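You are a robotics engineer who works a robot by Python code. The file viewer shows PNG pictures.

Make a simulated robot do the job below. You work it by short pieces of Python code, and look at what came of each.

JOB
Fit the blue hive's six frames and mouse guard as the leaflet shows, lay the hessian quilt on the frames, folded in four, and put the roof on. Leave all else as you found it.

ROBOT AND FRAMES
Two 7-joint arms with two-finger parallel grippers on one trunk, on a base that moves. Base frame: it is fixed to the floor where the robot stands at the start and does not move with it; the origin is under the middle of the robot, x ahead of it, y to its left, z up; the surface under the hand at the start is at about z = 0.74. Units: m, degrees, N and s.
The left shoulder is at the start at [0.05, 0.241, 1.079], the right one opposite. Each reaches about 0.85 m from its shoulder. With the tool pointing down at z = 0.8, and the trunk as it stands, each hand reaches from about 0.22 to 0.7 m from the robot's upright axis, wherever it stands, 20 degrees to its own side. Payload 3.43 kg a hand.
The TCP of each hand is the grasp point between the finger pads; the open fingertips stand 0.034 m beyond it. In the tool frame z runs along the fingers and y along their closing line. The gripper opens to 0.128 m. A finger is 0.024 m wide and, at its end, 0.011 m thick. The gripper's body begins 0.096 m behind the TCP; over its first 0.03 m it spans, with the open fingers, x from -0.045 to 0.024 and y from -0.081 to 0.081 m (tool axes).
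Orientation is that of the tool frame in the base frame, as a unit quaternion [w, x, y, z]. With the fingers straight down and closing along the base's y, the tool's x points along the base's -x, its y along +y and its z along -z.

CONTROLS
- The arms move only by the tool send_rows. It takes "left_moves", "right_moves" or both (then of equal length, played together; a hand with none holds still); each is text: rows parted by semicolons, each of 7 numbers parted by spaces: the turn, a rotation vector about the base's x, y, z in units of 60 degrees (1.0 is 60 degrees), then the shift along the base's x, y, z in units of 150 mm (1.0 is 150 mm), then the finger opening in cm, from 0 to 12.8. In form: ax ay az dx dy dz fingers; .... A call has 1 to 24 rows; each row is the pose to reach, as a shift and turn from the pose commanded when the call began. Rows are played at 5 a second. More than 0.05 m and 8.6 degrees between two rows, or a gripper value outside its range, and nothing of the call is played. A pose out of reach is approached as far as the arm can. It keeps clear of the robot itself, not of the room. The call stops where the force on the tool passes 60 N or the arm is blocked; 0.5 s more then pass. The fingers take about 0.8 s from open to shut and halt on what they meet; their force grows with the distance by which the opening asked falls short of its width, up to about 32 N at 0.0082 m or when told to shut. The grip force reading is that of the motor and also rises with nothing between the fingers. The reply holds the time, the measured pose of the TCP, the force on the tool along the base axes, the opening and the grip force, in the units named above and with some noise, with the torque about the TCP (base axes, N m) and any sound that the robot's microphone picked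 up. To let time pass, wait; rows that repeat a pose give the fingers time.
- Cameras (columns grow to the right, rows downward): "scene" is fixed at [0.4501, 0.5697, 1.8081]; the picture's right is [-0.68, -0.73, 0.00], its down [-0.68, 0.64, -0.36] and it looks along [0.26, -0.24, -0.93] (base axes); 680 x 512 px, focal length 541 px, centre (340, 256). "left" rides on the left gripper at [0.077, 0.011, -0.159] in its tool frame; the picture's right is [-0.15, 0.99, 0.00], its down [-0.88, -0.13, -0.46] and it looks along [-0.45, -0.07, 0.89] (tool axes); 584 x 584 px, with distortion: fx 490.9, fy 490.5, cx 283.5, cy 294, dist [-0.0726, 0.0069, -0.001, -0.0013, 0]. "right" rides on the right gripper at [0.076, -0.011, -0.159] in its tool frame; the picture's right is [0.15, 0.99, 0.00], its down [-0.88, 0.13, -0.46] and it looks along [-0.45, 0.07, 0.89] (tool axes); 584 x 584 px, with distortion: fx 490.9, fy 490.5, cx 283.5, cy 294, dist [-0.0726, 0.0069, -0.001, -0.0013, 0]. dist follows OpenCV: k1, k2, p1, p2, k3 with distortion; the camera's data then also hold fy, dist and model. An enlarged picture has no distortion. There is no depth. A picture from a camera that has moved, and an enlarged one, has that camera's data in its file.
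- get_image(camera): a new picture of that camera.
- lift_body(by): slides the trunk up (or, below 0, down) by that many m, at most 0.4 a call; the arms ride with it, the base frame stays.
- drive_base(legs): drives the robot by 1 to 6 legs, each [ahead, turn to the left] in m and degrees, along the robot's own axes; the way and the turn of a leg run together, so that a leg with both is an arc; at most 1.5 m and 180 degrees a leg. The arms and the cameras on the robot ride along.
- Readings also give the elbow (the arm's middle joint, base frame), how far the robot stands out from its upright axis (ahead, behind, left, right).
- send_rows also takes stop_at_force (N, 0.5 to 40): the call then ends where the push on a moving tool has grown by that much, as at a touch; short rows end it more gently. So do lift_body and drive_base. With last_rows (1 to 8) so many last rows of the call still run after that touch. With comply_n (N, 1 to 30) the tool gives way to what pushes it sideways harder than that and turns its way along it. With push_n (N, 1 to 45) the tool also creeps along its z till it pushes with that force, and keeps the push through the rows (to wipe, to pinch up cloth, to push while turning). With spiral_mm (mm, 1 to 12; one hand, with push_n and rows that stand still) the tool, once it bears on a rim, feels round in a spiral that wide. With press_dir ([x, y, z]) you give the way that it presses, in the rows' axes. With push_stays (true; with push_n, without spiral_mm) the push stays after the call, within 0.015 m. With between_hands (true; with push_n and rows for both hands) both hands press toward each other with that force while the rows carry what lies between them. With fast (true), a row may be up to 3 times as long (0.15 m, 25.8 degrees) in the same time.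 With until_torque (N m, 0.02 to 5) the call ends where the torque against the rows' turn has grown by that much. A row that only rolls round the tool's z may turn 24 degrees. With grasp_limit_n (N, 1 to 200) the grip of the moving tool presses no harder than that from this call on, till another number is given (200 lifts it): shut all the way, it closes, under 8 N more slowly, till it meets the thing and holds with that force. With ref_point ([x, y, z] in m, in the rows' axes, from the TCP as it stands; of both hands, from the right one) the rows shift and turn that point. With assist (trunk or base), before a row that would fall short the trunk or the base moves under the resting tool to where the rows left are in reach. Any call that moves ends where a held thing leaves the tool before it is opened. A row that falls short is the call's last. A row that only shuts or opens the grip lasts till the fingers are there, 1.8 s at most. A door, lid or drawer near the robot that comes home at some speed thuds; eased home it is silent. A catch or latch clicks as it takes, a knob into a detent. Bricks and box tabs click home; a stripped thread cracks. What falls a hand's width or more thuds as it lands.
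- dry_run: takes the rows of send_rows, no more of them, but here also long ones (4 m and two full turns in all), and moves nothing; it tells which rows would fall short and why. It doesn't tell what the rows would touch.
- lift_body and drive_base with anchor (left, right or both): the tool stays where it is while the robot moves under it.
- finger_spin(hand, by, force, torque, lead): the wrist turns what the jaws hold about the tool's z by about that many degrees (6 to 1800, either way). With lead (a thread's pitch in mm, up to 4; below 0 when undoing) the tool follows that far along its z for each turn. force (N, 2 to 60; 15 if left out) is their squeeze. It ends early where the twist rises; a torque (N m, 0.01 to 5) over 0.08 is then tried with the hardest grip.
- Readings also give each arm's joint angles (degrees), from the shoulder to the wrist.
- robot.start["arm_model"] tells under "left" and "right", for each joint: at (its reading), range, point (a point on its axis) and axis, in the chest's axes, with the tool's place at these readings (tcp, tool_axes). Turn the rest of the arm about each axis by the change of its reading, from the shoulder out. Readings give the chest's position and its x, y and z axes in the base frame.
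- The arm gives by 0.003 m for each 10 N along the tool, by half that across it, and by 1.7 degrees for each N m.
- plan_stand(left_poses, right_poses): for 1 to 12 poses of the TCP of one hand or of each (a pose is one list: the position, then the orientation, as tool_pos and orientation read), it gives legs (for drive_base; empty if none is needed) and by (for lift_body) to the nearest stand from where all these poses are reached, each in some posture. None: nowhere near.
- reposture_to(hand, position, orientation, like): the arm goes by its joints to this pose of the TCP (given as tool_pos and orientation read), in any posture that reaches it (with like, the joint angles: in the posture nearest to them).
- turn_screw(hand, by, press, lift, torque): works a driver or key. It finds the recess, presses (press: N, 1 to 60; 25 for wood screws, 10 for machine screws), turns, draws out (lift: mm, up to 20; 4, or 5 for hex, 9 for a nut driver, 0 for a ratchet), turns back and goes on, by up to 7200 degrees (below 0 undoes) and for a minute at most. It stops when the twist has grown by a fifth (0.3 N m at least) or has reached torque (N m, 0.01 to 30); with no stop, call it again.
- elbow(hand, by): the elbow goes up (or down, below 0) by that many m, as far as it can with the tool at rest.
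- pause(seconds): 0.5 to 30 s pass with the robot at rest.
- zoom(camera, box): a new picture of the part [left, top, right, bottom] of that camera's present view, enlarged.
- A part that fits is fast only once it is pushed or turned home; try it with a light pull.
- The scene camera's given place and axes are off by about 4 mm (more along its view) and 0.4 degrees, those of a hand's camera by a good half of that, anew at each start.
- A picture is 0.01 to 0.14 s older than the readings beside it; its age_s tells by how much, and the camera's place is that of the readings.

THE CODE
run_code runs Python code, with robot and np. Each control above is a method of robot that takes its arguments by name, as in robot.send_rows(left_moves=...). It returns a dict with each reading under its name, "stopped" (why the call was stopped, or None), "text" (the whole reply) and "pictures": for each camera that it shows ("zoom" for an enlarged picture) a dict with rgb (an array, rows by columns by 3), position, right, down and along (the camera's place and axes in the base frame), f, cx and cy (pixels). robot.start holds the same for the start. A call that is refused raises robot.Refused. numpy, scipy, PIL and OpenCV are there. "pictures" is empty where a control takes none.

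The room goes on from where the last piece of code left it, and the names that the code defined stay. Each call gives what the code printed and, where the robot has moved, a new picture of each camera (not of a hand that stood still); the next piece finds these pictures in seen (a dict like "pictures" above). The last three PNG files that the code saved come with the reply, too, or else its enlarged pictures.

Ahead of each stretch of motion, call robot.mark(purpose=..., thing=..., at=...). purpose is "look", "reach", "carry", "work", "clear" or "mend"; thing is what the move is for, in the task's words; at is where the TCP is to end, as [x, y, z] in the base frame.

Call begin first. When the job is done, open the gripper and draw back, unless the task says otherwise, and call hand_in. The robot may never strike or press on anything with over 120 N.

Request:
begin()

```text
The code runs in /workdir/runs/start0.
t: 0.0
left_tool_pos: [0.3431, 0.3974, 0.9675]
left_orientation: [0.0, -0.001, 1.0, 0.0]
left_force: [-0.2, 0.4, -0.5]
left_wrist_torque: [-0.01, -0.01, 0.02]
left_width: 0.1281
left_gripper_force: 0.1
left_joint angles: [-3.1, 109.0, 16.1, 116.6, 112.6, -92.4, 30.3]
left_elbow: [0.0731, 0.5325, 1.1848]
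right_tool_pos: [0.4405, 0.0177, 0.9165]
right_orientation: [0.0, 0.0, 1.0, 0.0]
right_force: [-0.2, -0.1, 0.8]
right_wrist_torque: [0.03, 0.02, 0.0]
right_width: 0.1279
right_gripper_force: 0.0
right_joint angles: [90.5, 8.0, -77.4, 86.0, -90.3, 102.6, -102.0]
right_elbow: [0.3595, -0.2655, 1.0867]
trunk travel left (down, up): [-0.25, 0.151]
robot x, y, heading: [-0.002, -0.0007, -0.1]
stands out: [0.485, 0.28, 0.603, 0.325]
chest position: [-0.0002, -0.0004, 1.0783]
chest axes: [[1.0, 0.0, 0.0], [0.0, 1.0, 0.0], [0.0, 0.0, 1.0]]
at 0 s; pictures: scene, right, left
```

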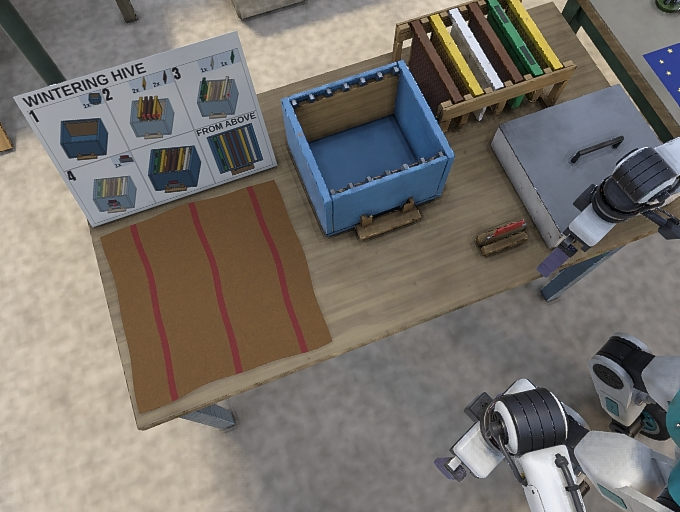

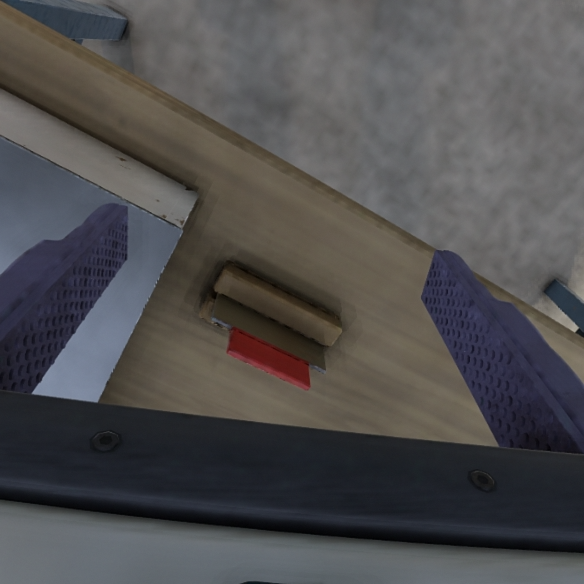

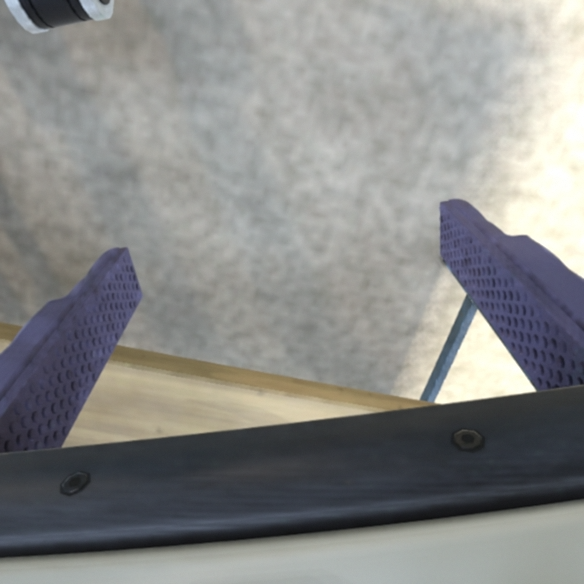

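```python
from PIL import Image
import cv2
def sv(p,name,scale=1):
    a=p['rgb'] if isinstance(p,dict) else p
    im=Image.fromarray(a)
    if scale!=1: im=im.resize((int(im.width*scale),int(im.height*scale)),Image.LANCZOS)
    im.save(name)
def zm(cam,box,name=None,scale=1):
    r=robot.zoom(camera=cam,box=box); p=r['pictures']['zoom']
    if name: sv(p,name,scale)
    return p
z1=zm('scene',[5,20,285,235],'z1.png',1.5)
print({k:(v if k!='rgb' else v.shape) for k,v in z1.items()})
print({k:(v if k!='rgb' else v.shape) for k,v in robot.start['pictures']['right'].items()})
print(robot.start.keys())
print(robot.start['arm_model'])
```

```text
{'position': array([0.4501, 0.5697, 1.8081]), 'right': array([-0.683 , -0.7304,  0.    ]), 'down': array([-0.6825,  0.6383, -0.356 ]), 'along': array([ 0.26  , -0.2432, -0.9345]), 'f': 1289.1, 'cx': 804.4, 'cy': 562.0, 'age_s': 0.102, 'rgb': (512, 680, 3)}
{'position': array([0.3638, 0.0056, 1.0739]), 'right': array([-0.1478,  0.989 , -0.001 ]), 'down': array([0.8804, 0.1321, 0.4555]), 'along': array([ 0.4507,  0.0665, -0.8902]), 'f': 490.9, 'cx': 283.5, 'cy': 294.0, 'fy': 490.5, 'dist': array([-0.0726,  0.0069, -0.001 , -0.0013,  0.    ]), 'model': 'radial', 'age_s': 0.108, 'rgb': (584, 584, 3)}
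dict_keys(['stopped', 'text', 't', 'left_tool_pos', 'left_orientation', 'left_force', 'left_wrist_torque', 'left_width', 'left_gripper_force', 'left_joint angles', 'left_elbow', 'right_tool_pos', 'right_orientation', 'right_force', 'right_wrist_torque', 'right_width', 'right_gripper_force', 'right_joint angles', 'right_elbow', 'trunk travel left (down, up)', 'robot x, y, heading', 'stands out', 'chest position', 'chest axes', 'pictures', 'arm_model'])
{'left': {'at': [-3.12, 108.98, 16.08, 116.58, 112.58, -92.37, 30.34], 'range': [[-66.0, 170.0], [-23.0, 147.0], [-147.0, 147.0], [2.0, 144.0], [-164.0, 164.0], [-115.0, 115.0], [-172.0, 172.0]], 'point': [[0.05, 0.1767, 0.0], [0.05, 0.2411, 0.0], [0.0516, 0.3291, 0.0302], [0.075, 0.5325, 0.1049], [0.1668, 0.5002, 0.1166], [0.3428, 0.3975, 0.1251], [0.3429, 0.3975, 0.0701]], 'axis': [[0.0, -1.0, 0.0], [0.9985, 0.0, -0.0544], [-0.0177, -0.9456, -0.3248], [0.2272, 0.3125, -0.9224], [-0.8629, 0.5037, -0.0419], [-0.5041, -0.8637, -0.0006], [-0.0007, -0.0003, 1.0]], 'slides': [False, False, False, False, False, False, False], 'tcp': [0.343, 0.3976, -0.1109], 'tool_axes': [[-1.0, -0.0011, -0.0007], [-0.0011, 1.0, 0.0003], [0.0007, 0.0003, -1.0]]}, 'right': {'at': [90.55, 8.02, -77.45, 86.0, -90.34, 102.63, -102.0], 'range': [[-66.0, 170.0], [-23.0, 147.0], [-147.0, 147.0], [2.0, 144.0], [-164.0, 164.0], [-115.0, 115.0], [-172.0, 172.0]], 'point': [[0.05, -0.1768, 0.0], [0.05, -0.2412, 0.0], [0.1421, -0.2541, 0.0009], [0.3596, -0.2651, 0.0073], [0.3987, -0.1776, 0.0282], [0.44, 0.0171, 0.0728], [0.44, 0.0171, 0.0178]], 'axis': [[0.0, -1.0, 0.0], [0.0096, 0.0, -1.0], [0.9902, -0.1395, 0.0095], [-0.0397, -0.2152, 0.9758], [0.2028, 0.9545, 0.2188], [-0.9782, 0.2078, 0.0001], [0.0, 0.0001, -1.0]], 'slides': [False, False, False, False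, False, False, False], 'tcp': [0.44, 0.0172, -0.1632], 'tool_axes': [[-1.0, -0.0001, 0.0], [-0.0001, 1.0, 0.0001], [0.0, 0.0001, -1.0]]}}
at 0 s; pictures: z1.png
```

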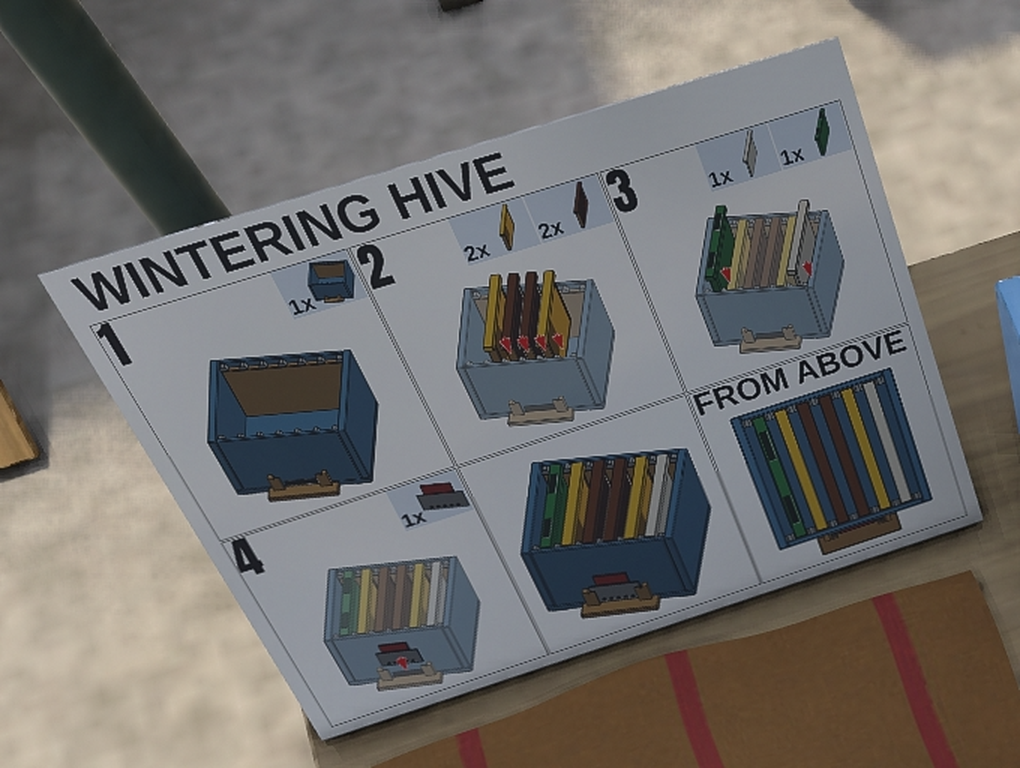

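```python
z=zm('scene',[195,105,275,185],'z1.png',1.6)
z=zm('scene',[125,50,255,148],'z2.png',1.6)
z=zm('scene',[80,135,210,225],'z3.png',1.6)
```

```text
at 0 s; pictures: z1.png, z2.png, z3.png
```

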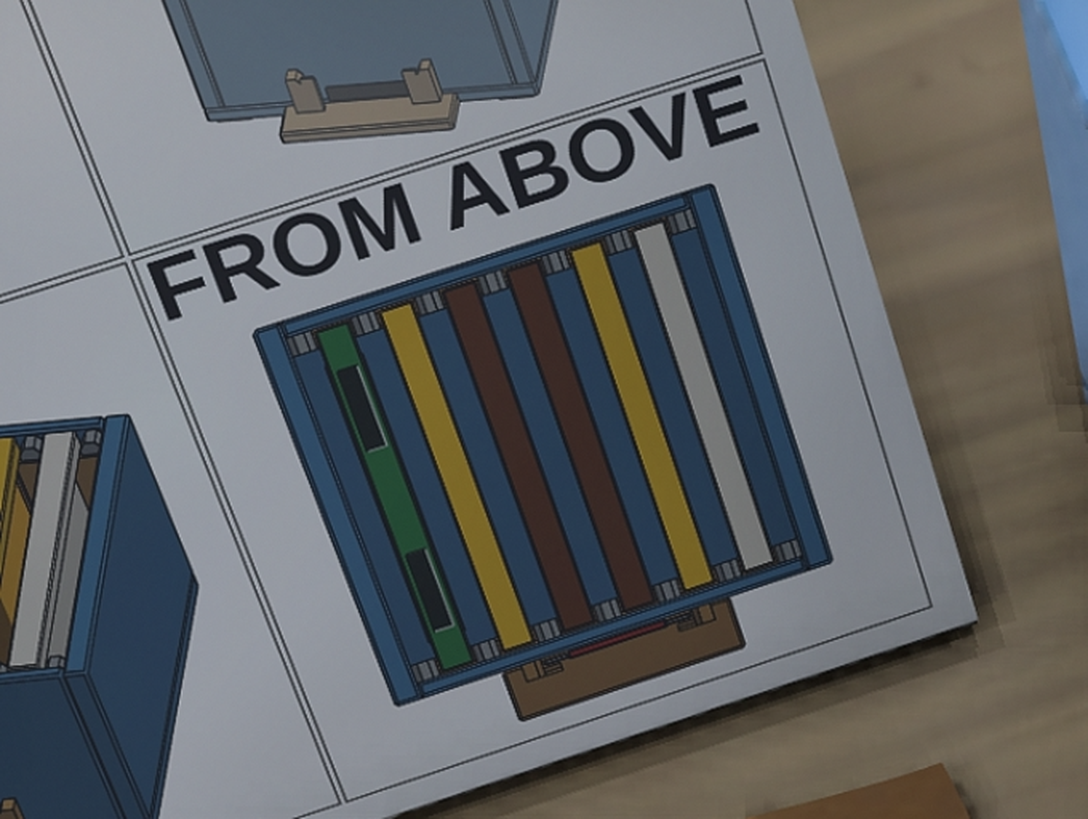

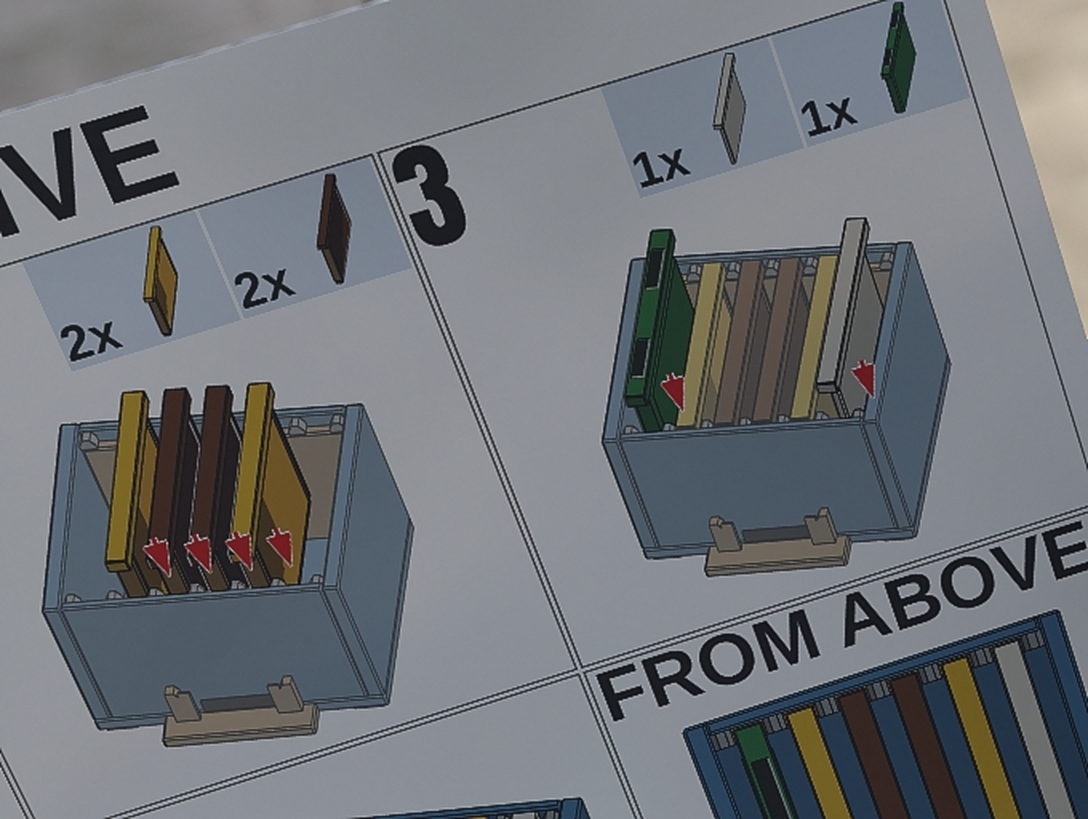

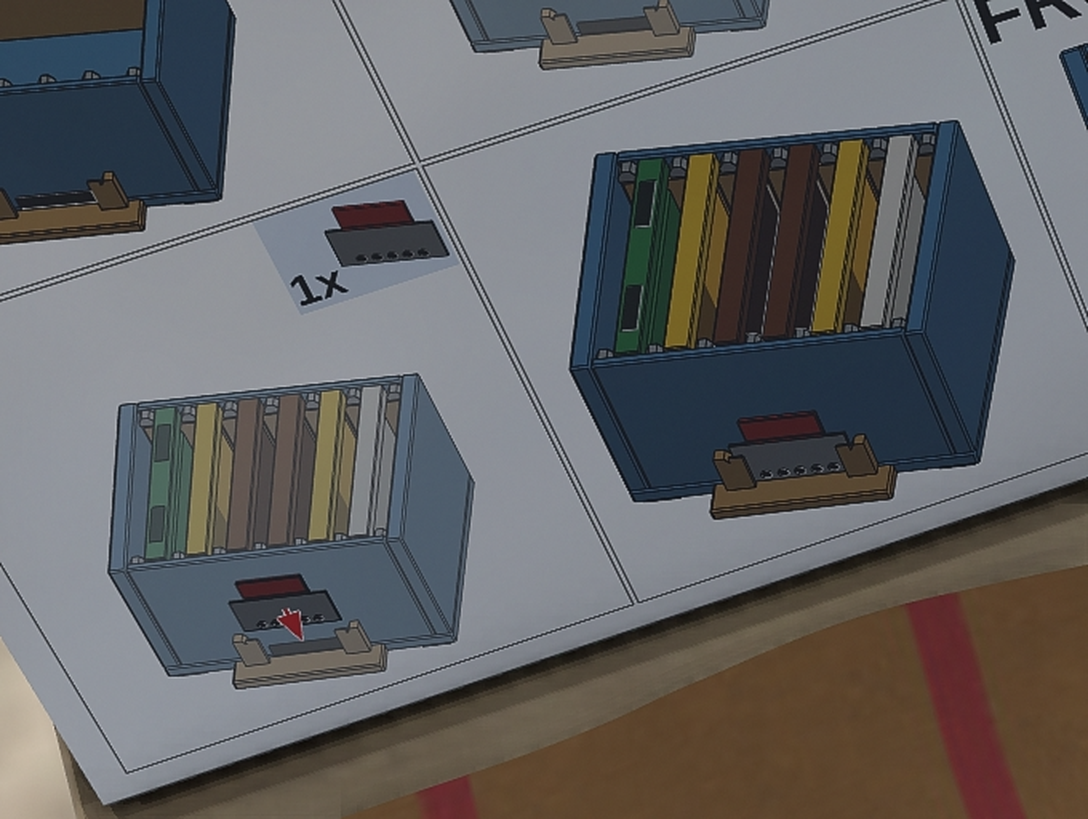

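```python
zh=zm('scene',[265,50,475,250],'z1.png',1.6)
zr=zm('scene',[380,0,590,140],'z2.png',1.6)
zg=zm('scene',[455,195,555,275],'z3.png',1.6)
```

```text
at 0 s; pictures: z1.png, z2.png, z3.png
```

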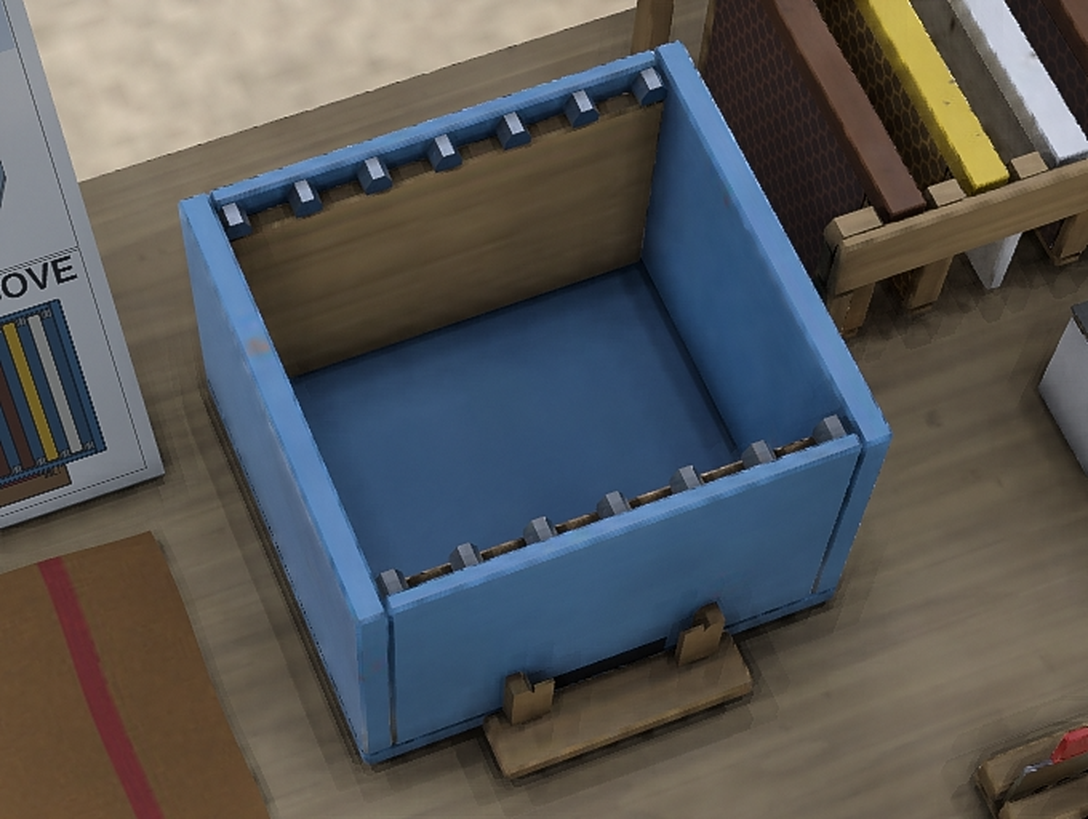

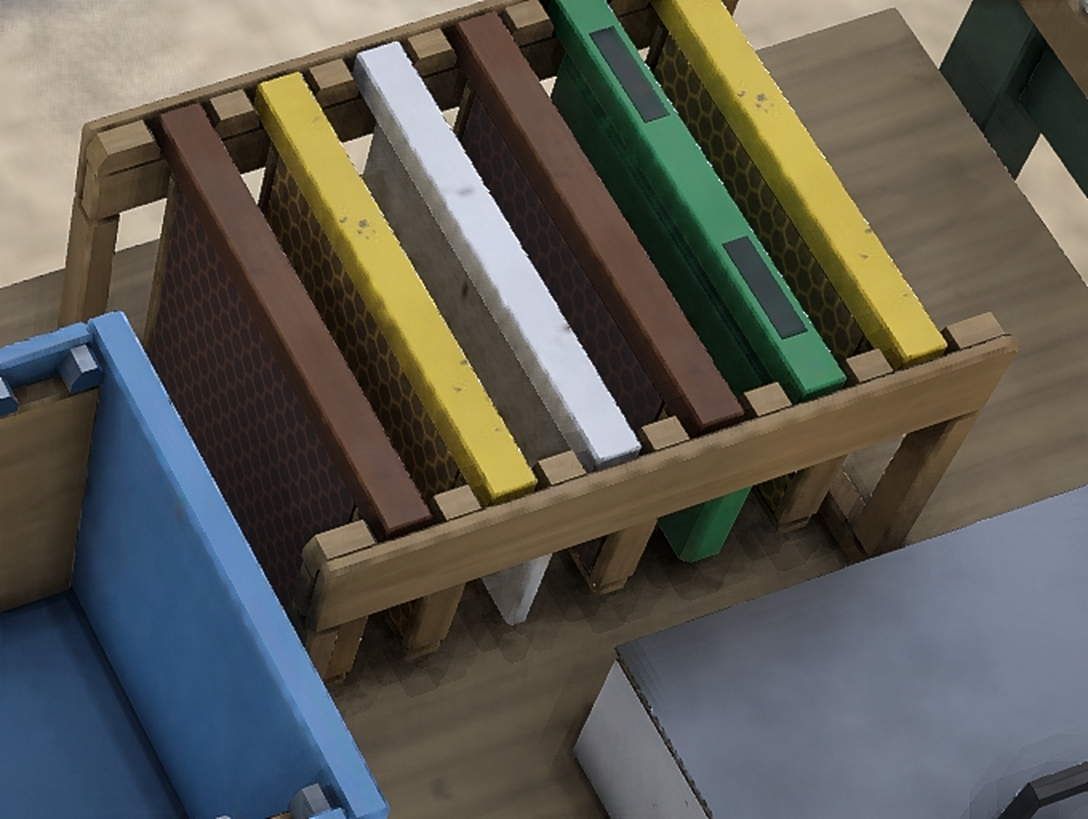

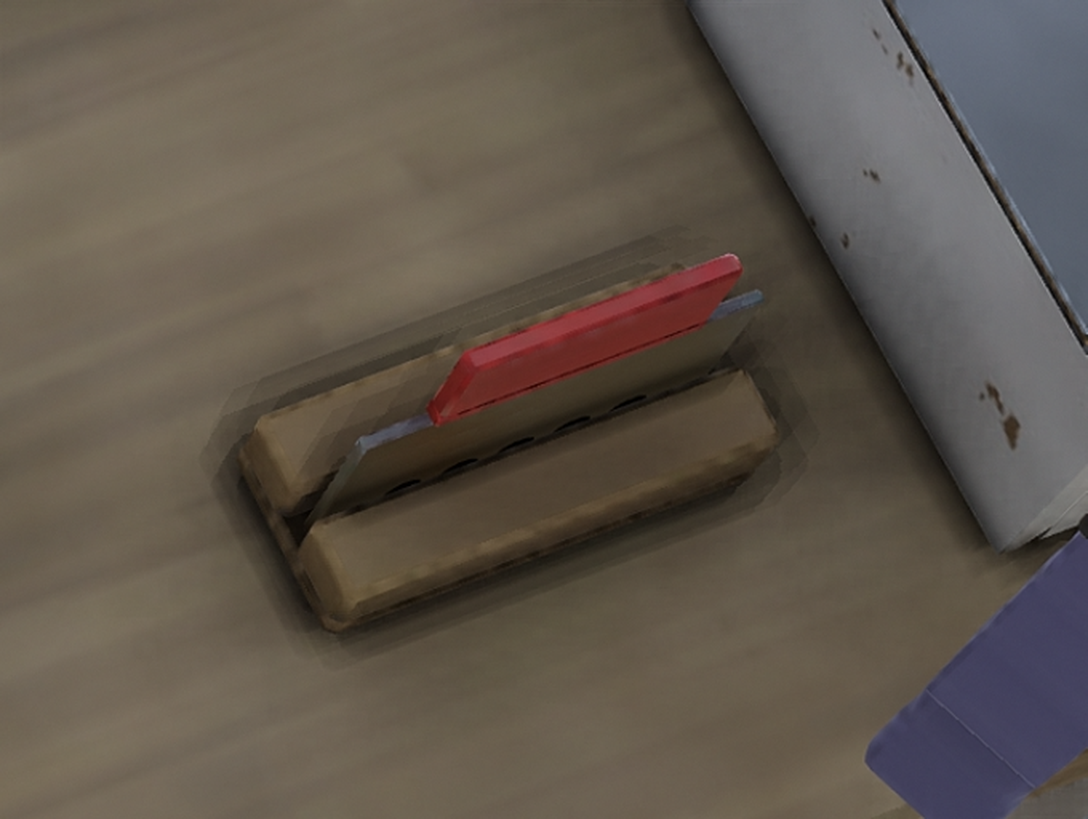

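```python
from scipy.spatial.transform import Rotation as Rot
from scipy.optimize import least_squares
np.set_printoptions(precision=4,suppress=True)
def ray(p,u,v):
    f=p['f']; fy=p.get('fy',f)
    if 'dist' in p and p['dist'] is not None:
        K=np.array([[f,0,p['cx']],[0,fy,p['cy']],[0,0,1.]])
        xy=cv2.undistortPoints(np.array([[[u,v]]],float),K,np.array(p['dist'],float))[0,0]
    else: xy=[(u-p['cx'])/f,(v-p['cy'])/fy]
    d=np.array(p['along'])+xy[0]*np.array(p['right'])+xy[1]*np.array(p['down'])
    return np.array(p['position'],float),d/np.linalg.norm(d)
def hit(p,u,v,z,s=1):
    o,d=ray(p,u/s,v/s); return o+d*(z-o[2])/d[2]
def proj(p,X):
    X=np.array(X,float)-p['position']; x=X@p['right']; y=X@p['down']; z=X@p['along']
    x/=z;y/=z
    if 'dist' in p and p['dist'] is not None:
        k1,k2,p1,p2,k3=p['dist']; r2=x*x+y*y; k=1+k1*r2+k2*r2*r2
        x,y=x*k+2*p1*x*y+p2*(r2+2*x*x), y*k+p1*(r2+2*y*y)+2*p2*x*y
    return np.array([p['cx']+p['f']*x,p['cy']+p.get('fy',p['f'])*y])
def tri(obs):
    A=np.zeros((3,3));b=np.zeros(3);rs=[]
    for p,u,v in obs:
        o,d=ray(p,u,v);M=np.eye(3)-np.outer(d,d);A+=M;b+=M@o;rs.append((o,M))
    X=np.linalg.solve(A,b)
    return X,[round(float(np.linalg.norm(M@(X-o))),4) for o,M in rs]
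def vert(p,ut,vt,ub,vb,zb,s=1):
    B=hit(p,ub,vb,zb,s); o,d=ray(p,ut/s,vt/s)
    t=((B[:2]-o[:2])@d[:2])/(d[:2]@d[:2]); T=o+t*d
    return B,T
S0=robot.start['pictures']['scene']; R0=robot.start['pictures']['right']; L0=robot.start['pictures']['left']
print('table', hit(S0,138,429,.74),hit(S0,545,273,.74),hit(S0,553,2,.74),hit(S0,90,230,.74))
print('quilt',[hit(S0,*q,.742) for q in [(101,237),(274,181),(331,341),(141,413)]])
print('hive FL',vert(zh,360,618,368,764,.74,1.6))
print('hive FR',vert(zh,890,432,834,600,.74,1.6))
print('hive BL',vert(zh,181,201,207,388,.74,1.6))
print('guard tab L',tri([(zg,470/1.6,355/1.6),(R0,309,388)]))
print('guard tab R',tri([(zg,738/1.6,259/1.6),(R0,227,352)]))
print('roof corner',tri([(S0,555,250),(R0,194,190)]))
zz=zm('right',[170,230,370,430],'z1.png',1.5)
zq=zm('scene',[80,160,360,430],'z2.png',1.6)
zroof=zm('scene',[470,70,680,270],'z3.png',1.6)
```

```text
table [0.7525 0.8075 0.74  ] [0.4274 0.0052 0.74  ] [ 0.8836 -0.5856  0.74  ] [1.1582 0.6436 0.74  ]
quilt [array([1.1271, 0.6355, 0.742 ]), array([0.9774, 0.2775, 0.742 ]), array([0.6268, 0.4289, 0.742 ]), array([0.7718, 0.7859, 0.742 ])]
hive FL (array([0.7988, 0.2815, 0.74  ]), array([0.7987, 0.2814, 0.9091]))
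hive FR (array([0.6981, 0.0336, 0.74  ]), array([0.7011, 0.035 , 0.9086]))
hive BL (array([1.0283, 0.1928, 0.74  ]), array([1.027 , 0.1909, 0.9063]))
guard tab L (array([0.5507, 0.0495, 0.8288]), [0.0001, 0.0001])
guard tab R (array([ 0.5288, -0.003 ,  0.8315]), [0.0009, 0.0009])
roof corner (array([ 0.4493, -0.0358,  0.7707]), [0.0042, 0.0042])
at 0 s; pictures: z1.png, z2.png, z3.png
```

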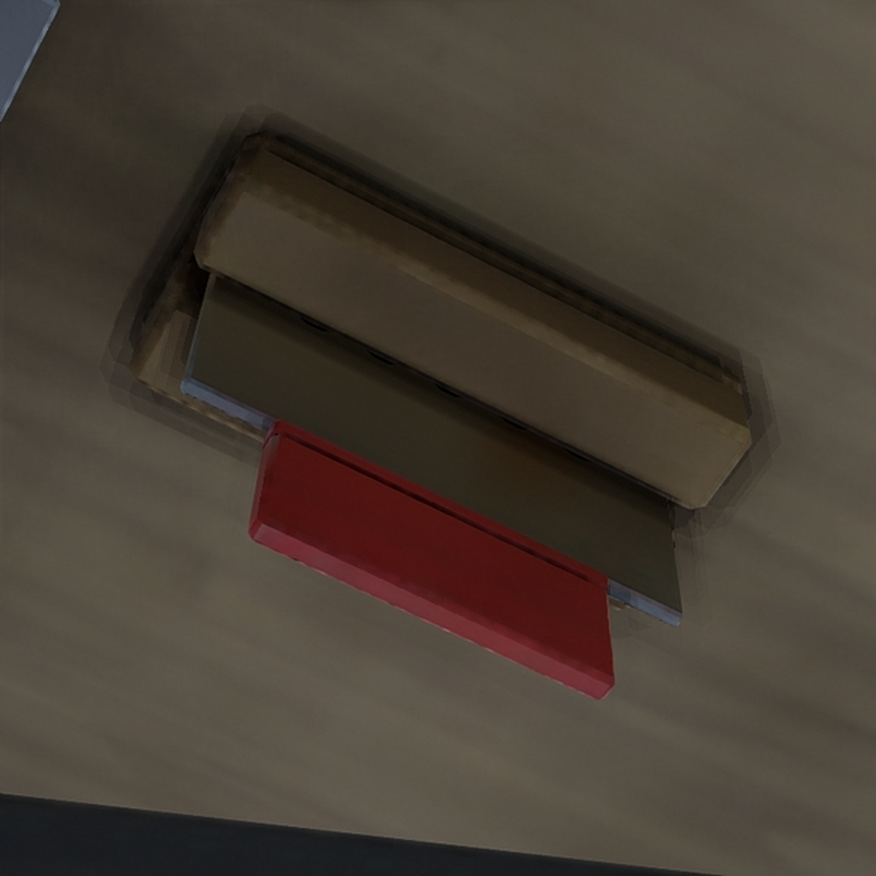

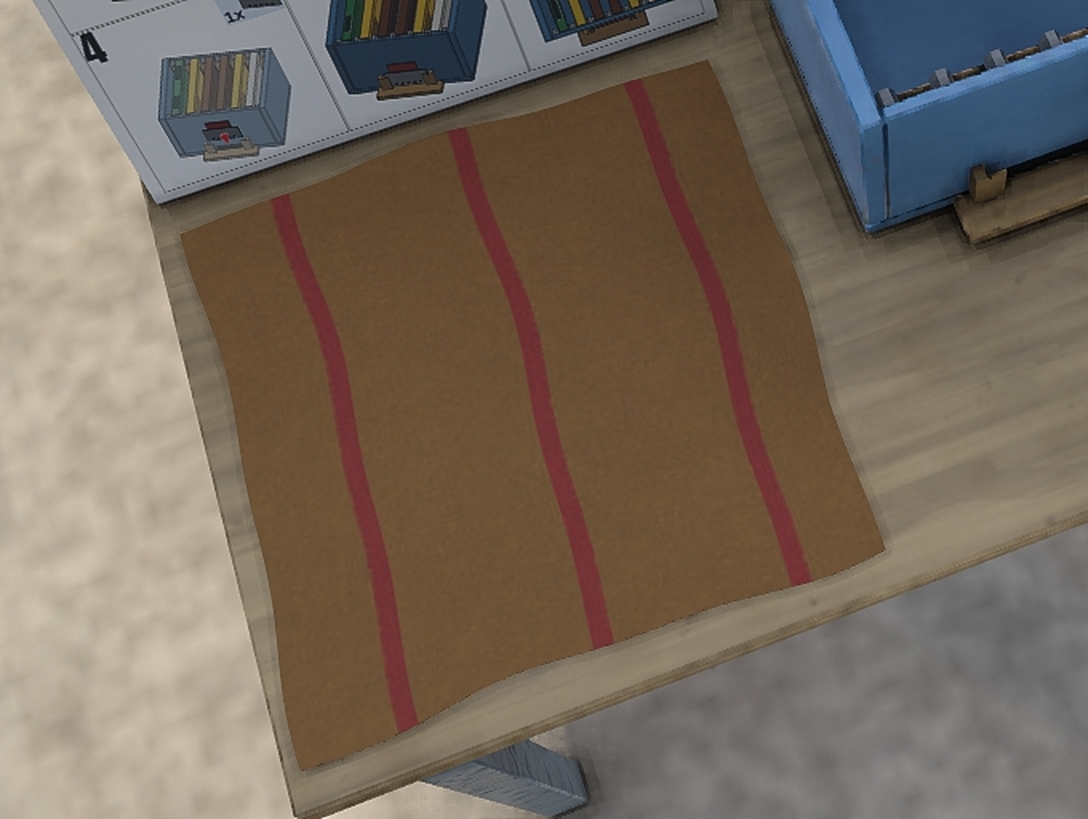

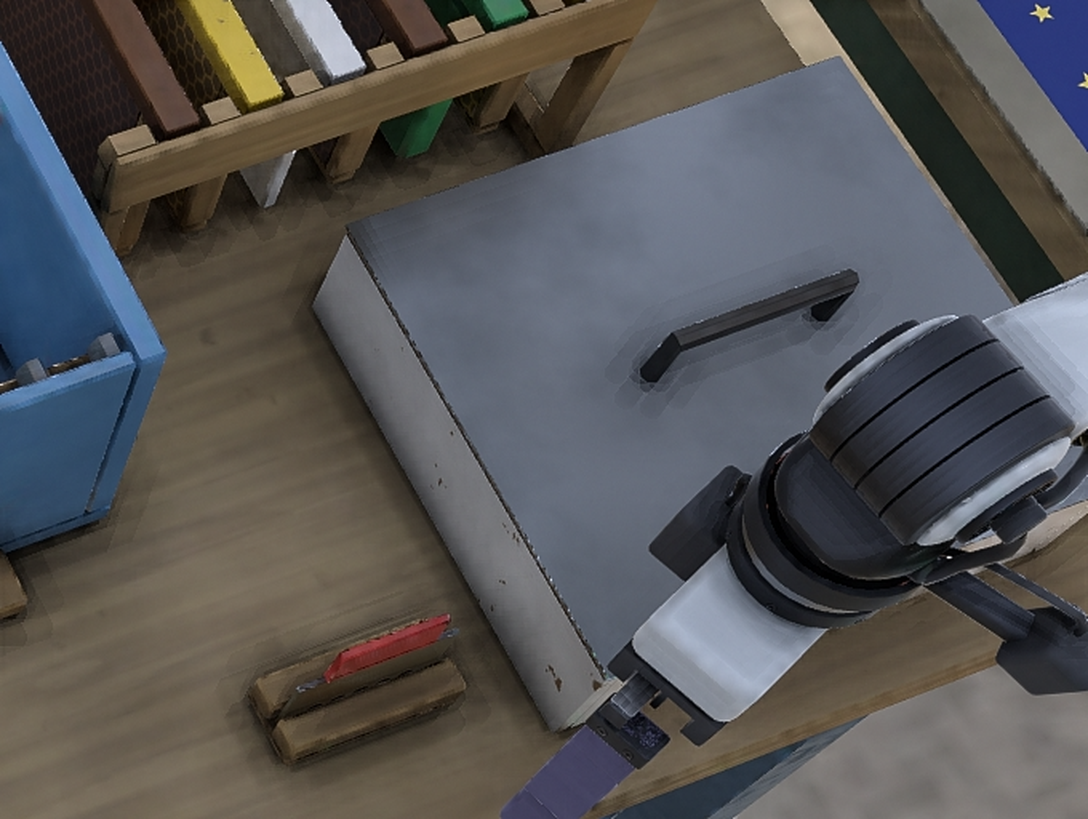

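```python
zb=zm('scene',[420,300,680,512],'z1.png',1.5)
zh1=zm('scene',[275,55,415,125],'z2.png',2)
zh2=zm('scene',[320,140,460,245],'z3.png',2)
```

```text
at 0 s; pictures: z1.png, z2.png, z3.png
```

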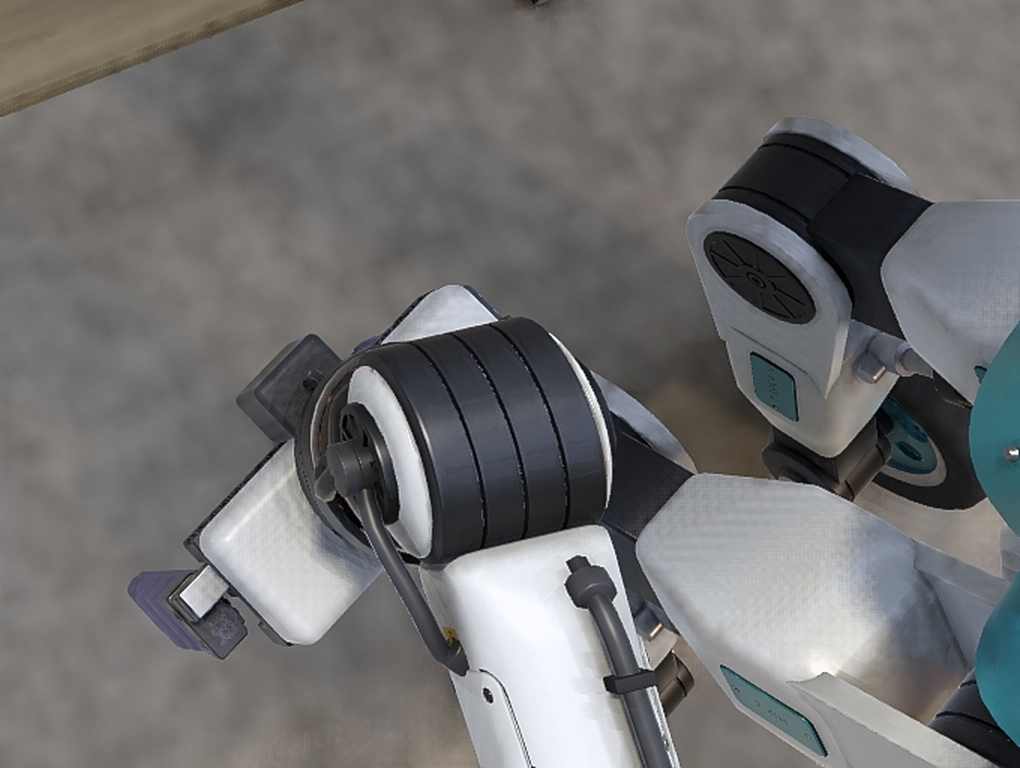

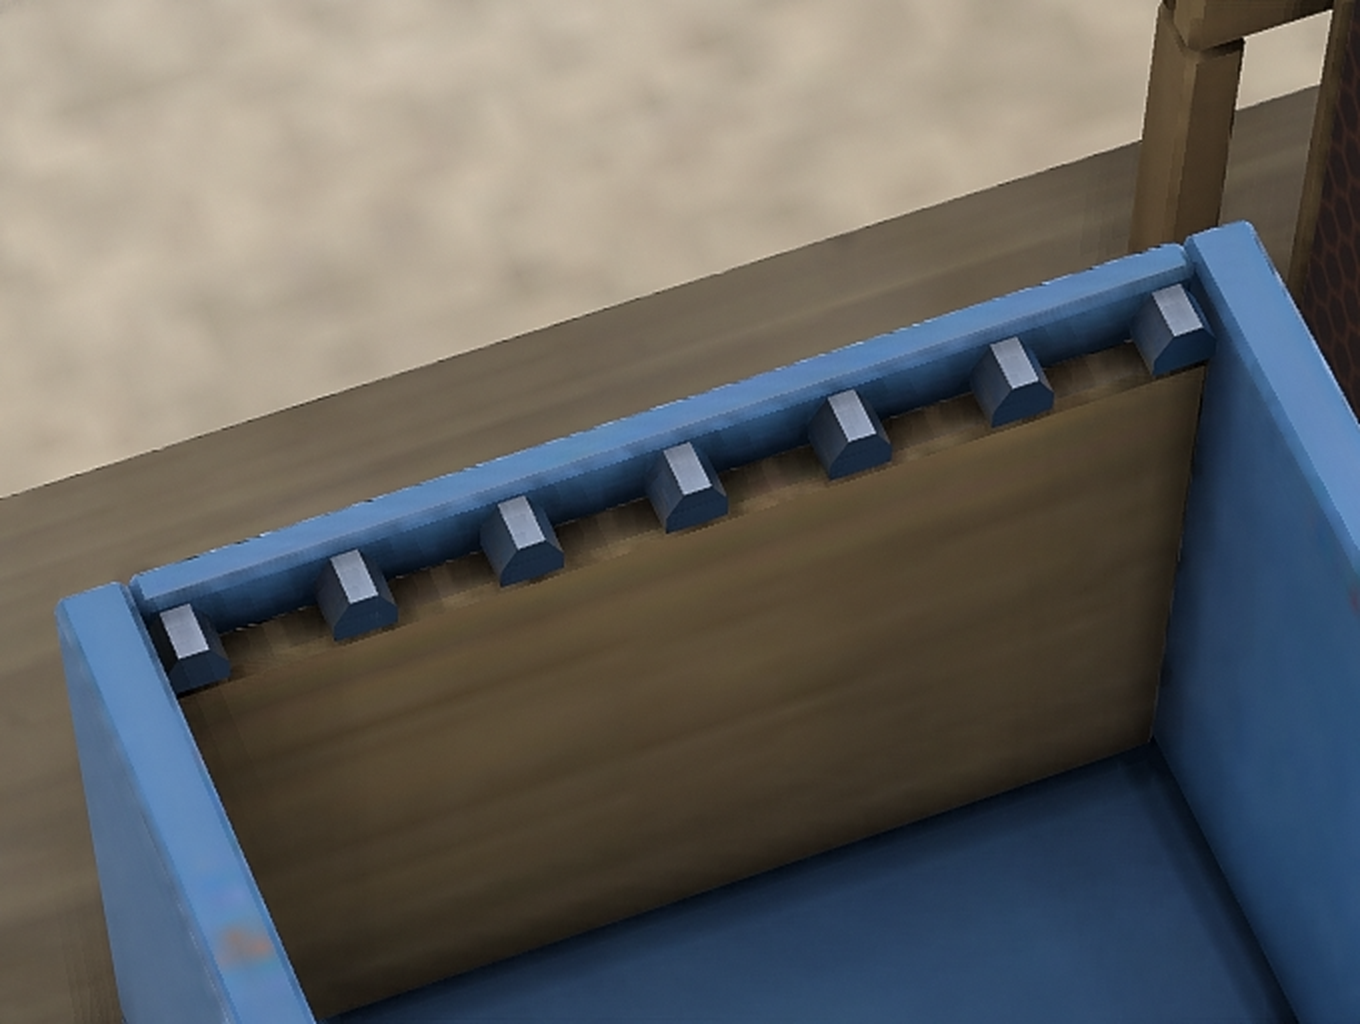

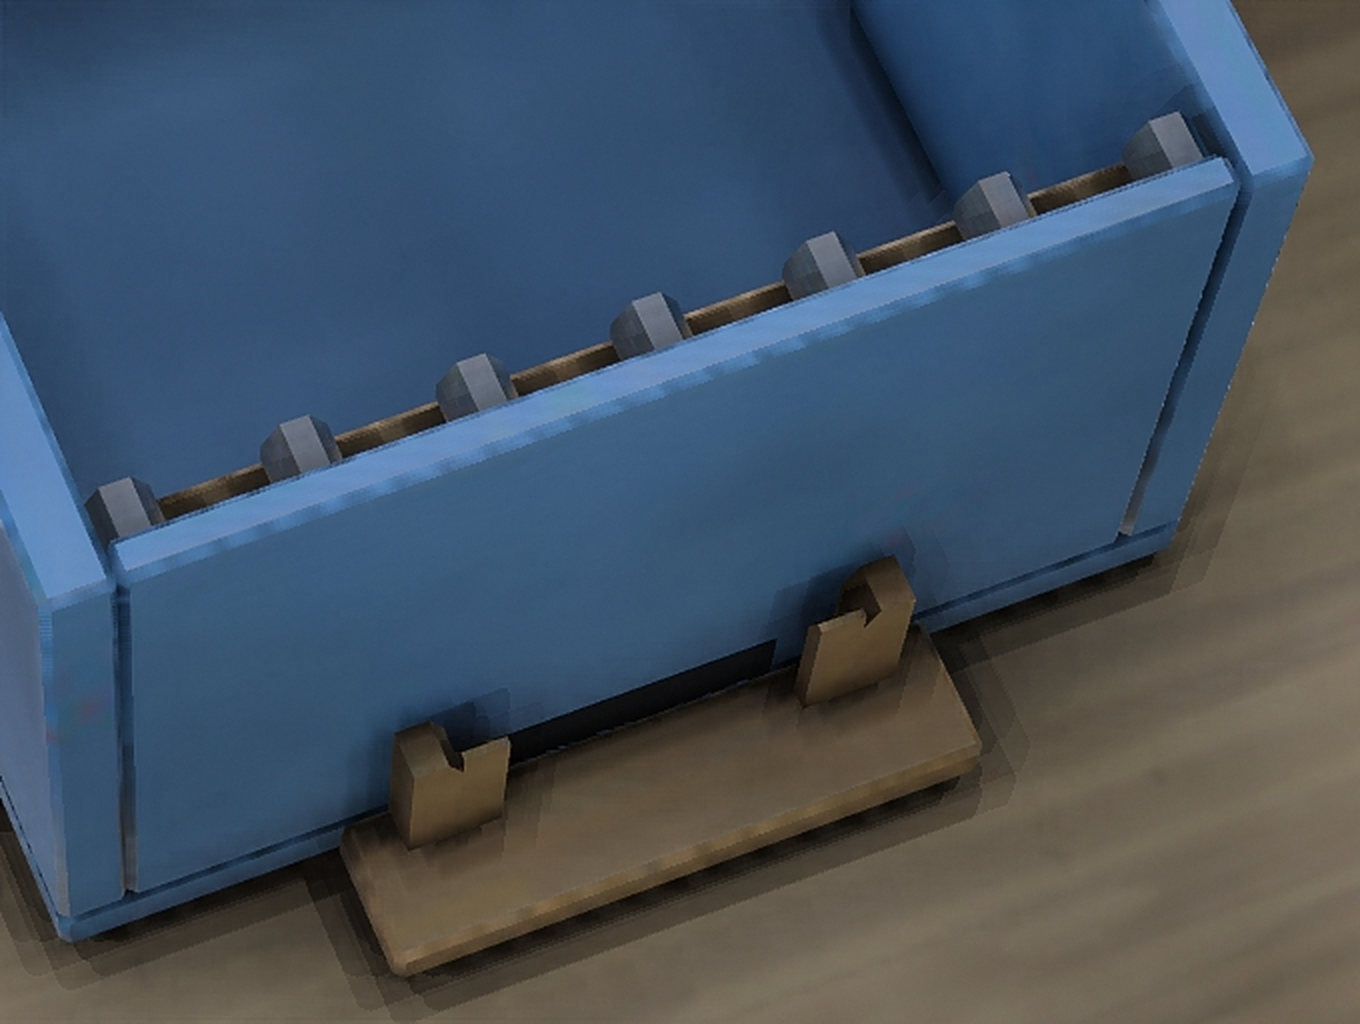

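```python
TH=np.radians(-22.0)
U=np.array([np.cos(TH),np.sin(TH),0]);V=np.array([-np.sin(TH),np.cos(TH),0]);Z=np.array([0,0,1.])
def T(X): X=np.array(X); return np.array([X@U,X@V,X[2]])
def B(u,v=None,z=None):
    if v is None: u,v,z=u
    return u*U+v*V+z*Z
print('table',[T(hit(S0,*q,.74)) for q in [(138,429),(545,273),(553,2)]])
print('quilt',[T(hit(zq,*q,.742,1.6)) for q in [(181,236),(708,60),(886,548),(302,770)]])
print('leaflet foot',[T(hit(zq,*q,.74,1.6)) for q in [(160,204),(718,19)]])
print('hive top',[T(hit(zh1,*q,.908,2)) for q in [(57,603),(1250,222)]],[T(hit(zh2,*q,.908,2)) for q in [(47,603),(1313,157)]])
print('back teeth');
for q in [(192,658),(363,599),(530,545),(696,491),(860,437),(1022,386),(1184,333)]: print(T(hit(zh1,*q,.902,2)))
print('front teeth')
for q in [(117,480),(292,420),(470,357),(647,295),(820,235),(993,175),(1166,114)]: print(T(hit(zh2,*q,.902,2)))
print('rack frames near / far')
for a,b in [((408,523),(181,110)),((513,488),(280,78)),((619,452),(380,48)),((722,415),(478,18))]:
    print(T(hit(zr,*a,.915,1.6)),T(hit(zr,*b,.915,1.6)))
for a in [(824,381),(925,349)]: print(T(hit(zr,*a,.915,1.6)))
print('rack post',[T(x) for x in vert(zr,1000,340,872,556,.74,1.6)])
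print('roof',[T(x) for x in vert(zroof,347,230,314,305,.74,1.6)],[T(x) for x in vert(zroof,607,678,553,731,.74,1.6)],T(hit(zroof,840,57,.81,1.6)))
for z in (.4,.5,.6,.7): print('knee',hit(zb,758,280,z,1.5),hit(zb,800,125,z,1.5))
print('wheel',hit(zb,910,440,.1,1.5))
print('leg',T(hit(S0,548,300,0)),T(hit(S0,228,428,0)))
print('stand',tri([(zg,335/1.6,630/1.6),(zz,745/1.5,390/1.5)]),tri([(zg,770/1.6,455/1.6),(zz,256/1.5,137/1.5)]))
print('tab',tri([(zg,472/1.6,368/1.6),(zz,613/1.5,680/1.5)]),tri([(zg,741/1.6,272/1.6),(zz,256/1.5,522/1.5)]))
print('plate',tri([(zg,360/1.6,448/1.6),(zz,682/1.5,614/1.5)]),tri([(zg,763/1.6,300/1.6),(zz,186/1.5,380/1.5)]))
```

```text
table [array([0.3952, 1.0306, 0.74  ]), array([0.3943, 0.165 , 0.74  ]), array([ 1.0387, -0.212 ,  0.74  ])]
quilt [array([0.8057, 1.0131, 0.742 ]), array([0.8051, 0.6225, 0.742 ]), array([0.42  , 0.6291, 0.742 ]), array([0.4203, 1.0195, 0.742 ])]
leaflet foot [array([0.8365, 1.0224, 0.74  ]), array([0.8363, 0.6044, 0.74  ])]
hive top [array([0.8791, 0.5632, 0.908 ]), array([0.8802, 0.2952, 0.908 ])] [array([0.6339, 0.5611, 0.908 ]), array([0.6358, 0.294 , 0.908 ])]
back teeth
[0.8607 0.5407 0.902 ]
[0.8618 0.5028 0.902 ]
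[0.862  0.4657 0.902 ]
[0.8623 0.4285 0.902 ]
[0.8627 0.3913 0.902 ]
[0.8626 0.3545 0.902 ]
[0.8629 0.3172 0.902 ]
front teeth
[0.6567 0.5382 0.902 ]
[0.6567 0.5019 0.902 ]
[0.6571 0.4643 0.902 ]
[0.6574 0.4267 0.902 ]
[0.6576 0.3897 0.902 ]
[0.6577 0.3523 0.902 ]
[0.6581 0.3144 0.902 ]
rack frames near / far
[0.7436 0.2365 0.915 ] [0.9602 0.2354 0.915 ]
[0.7437 0.1919 0.915 ] [0.961  0.1907 0.915 ]
[0.7441 0.1461 0.915 ] [0.9607 0.1455 0.915 ]
[0.7453 0.1008 0.915 ] [0.9606 0.1007 0.915 ]
[0.7454 0.0559 0.915 ]
[0.7448 0.0114 0.915 ]
rack post [array([ 0.757 , -0.0429,  0.74  ]), array([ 0.7567, -0.0432,  0.8839])]
roof [array([0.7143, 0.1291, 0.74  ]), array([0.7152, 0.13  , 0.8115])] [array([0.4397, 0.1295, 0.74  ]), array([0.4391, 0.1293, 0.8114])] [ 0.7188 -0.1741  0.81  ]
knee [ 0.1299 -0.0707  0.4   ] [ 0.1769 -0.1834  0.4   ]
knee [ 0.1526 -0.0253  0.5   ] [ 0.1963 -0.1299  0.5   ]
knee [0.1753 0.0202 0.6   ] [ 0.2157 -0.0764  0.6   ]
knee [0.1981 0.0657 0.7   ] [ 0.2351 -0.0229  0.7   ]
wheel [-0.1054 -0.193   0.1   ]
leg [ 0.4349 -0.1652  0.    ] [0.4275 0.9933 0.    ]
stand (array([0.5381, 0.0757, 0.7556]), [0.0018, 0.0018]) (array([ 0.5009, -0.0124,  0.7647]), [0.0002, 0.0002])
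tab (array([0.5491, 0.0504, 0.828 ]), [0.0007, 0.0007]) (array([ 0.5271, -0.0022,  0.831 ]), [0.0015, 0.0015])
plate (array([0.556 , 0.0642, 0.7995]), [0.001, 0.001]) (array([ 0.5221, -0.0157,  0.8047]), [0.0012, 0.0012])
at 0 s; pictures: none, as the robot has not moved
```

```python
zf=zm('right',[384,220,584,460],'z1.png',1.5)
zr2=zm('scene',[425,55,545,135],'z2.png',2)
zf2=zm('scene',[520,205,620,295],'z3.png',1.5)
```

```text
at 0 s; pictures: z1.png, z2.png, z3.png
```

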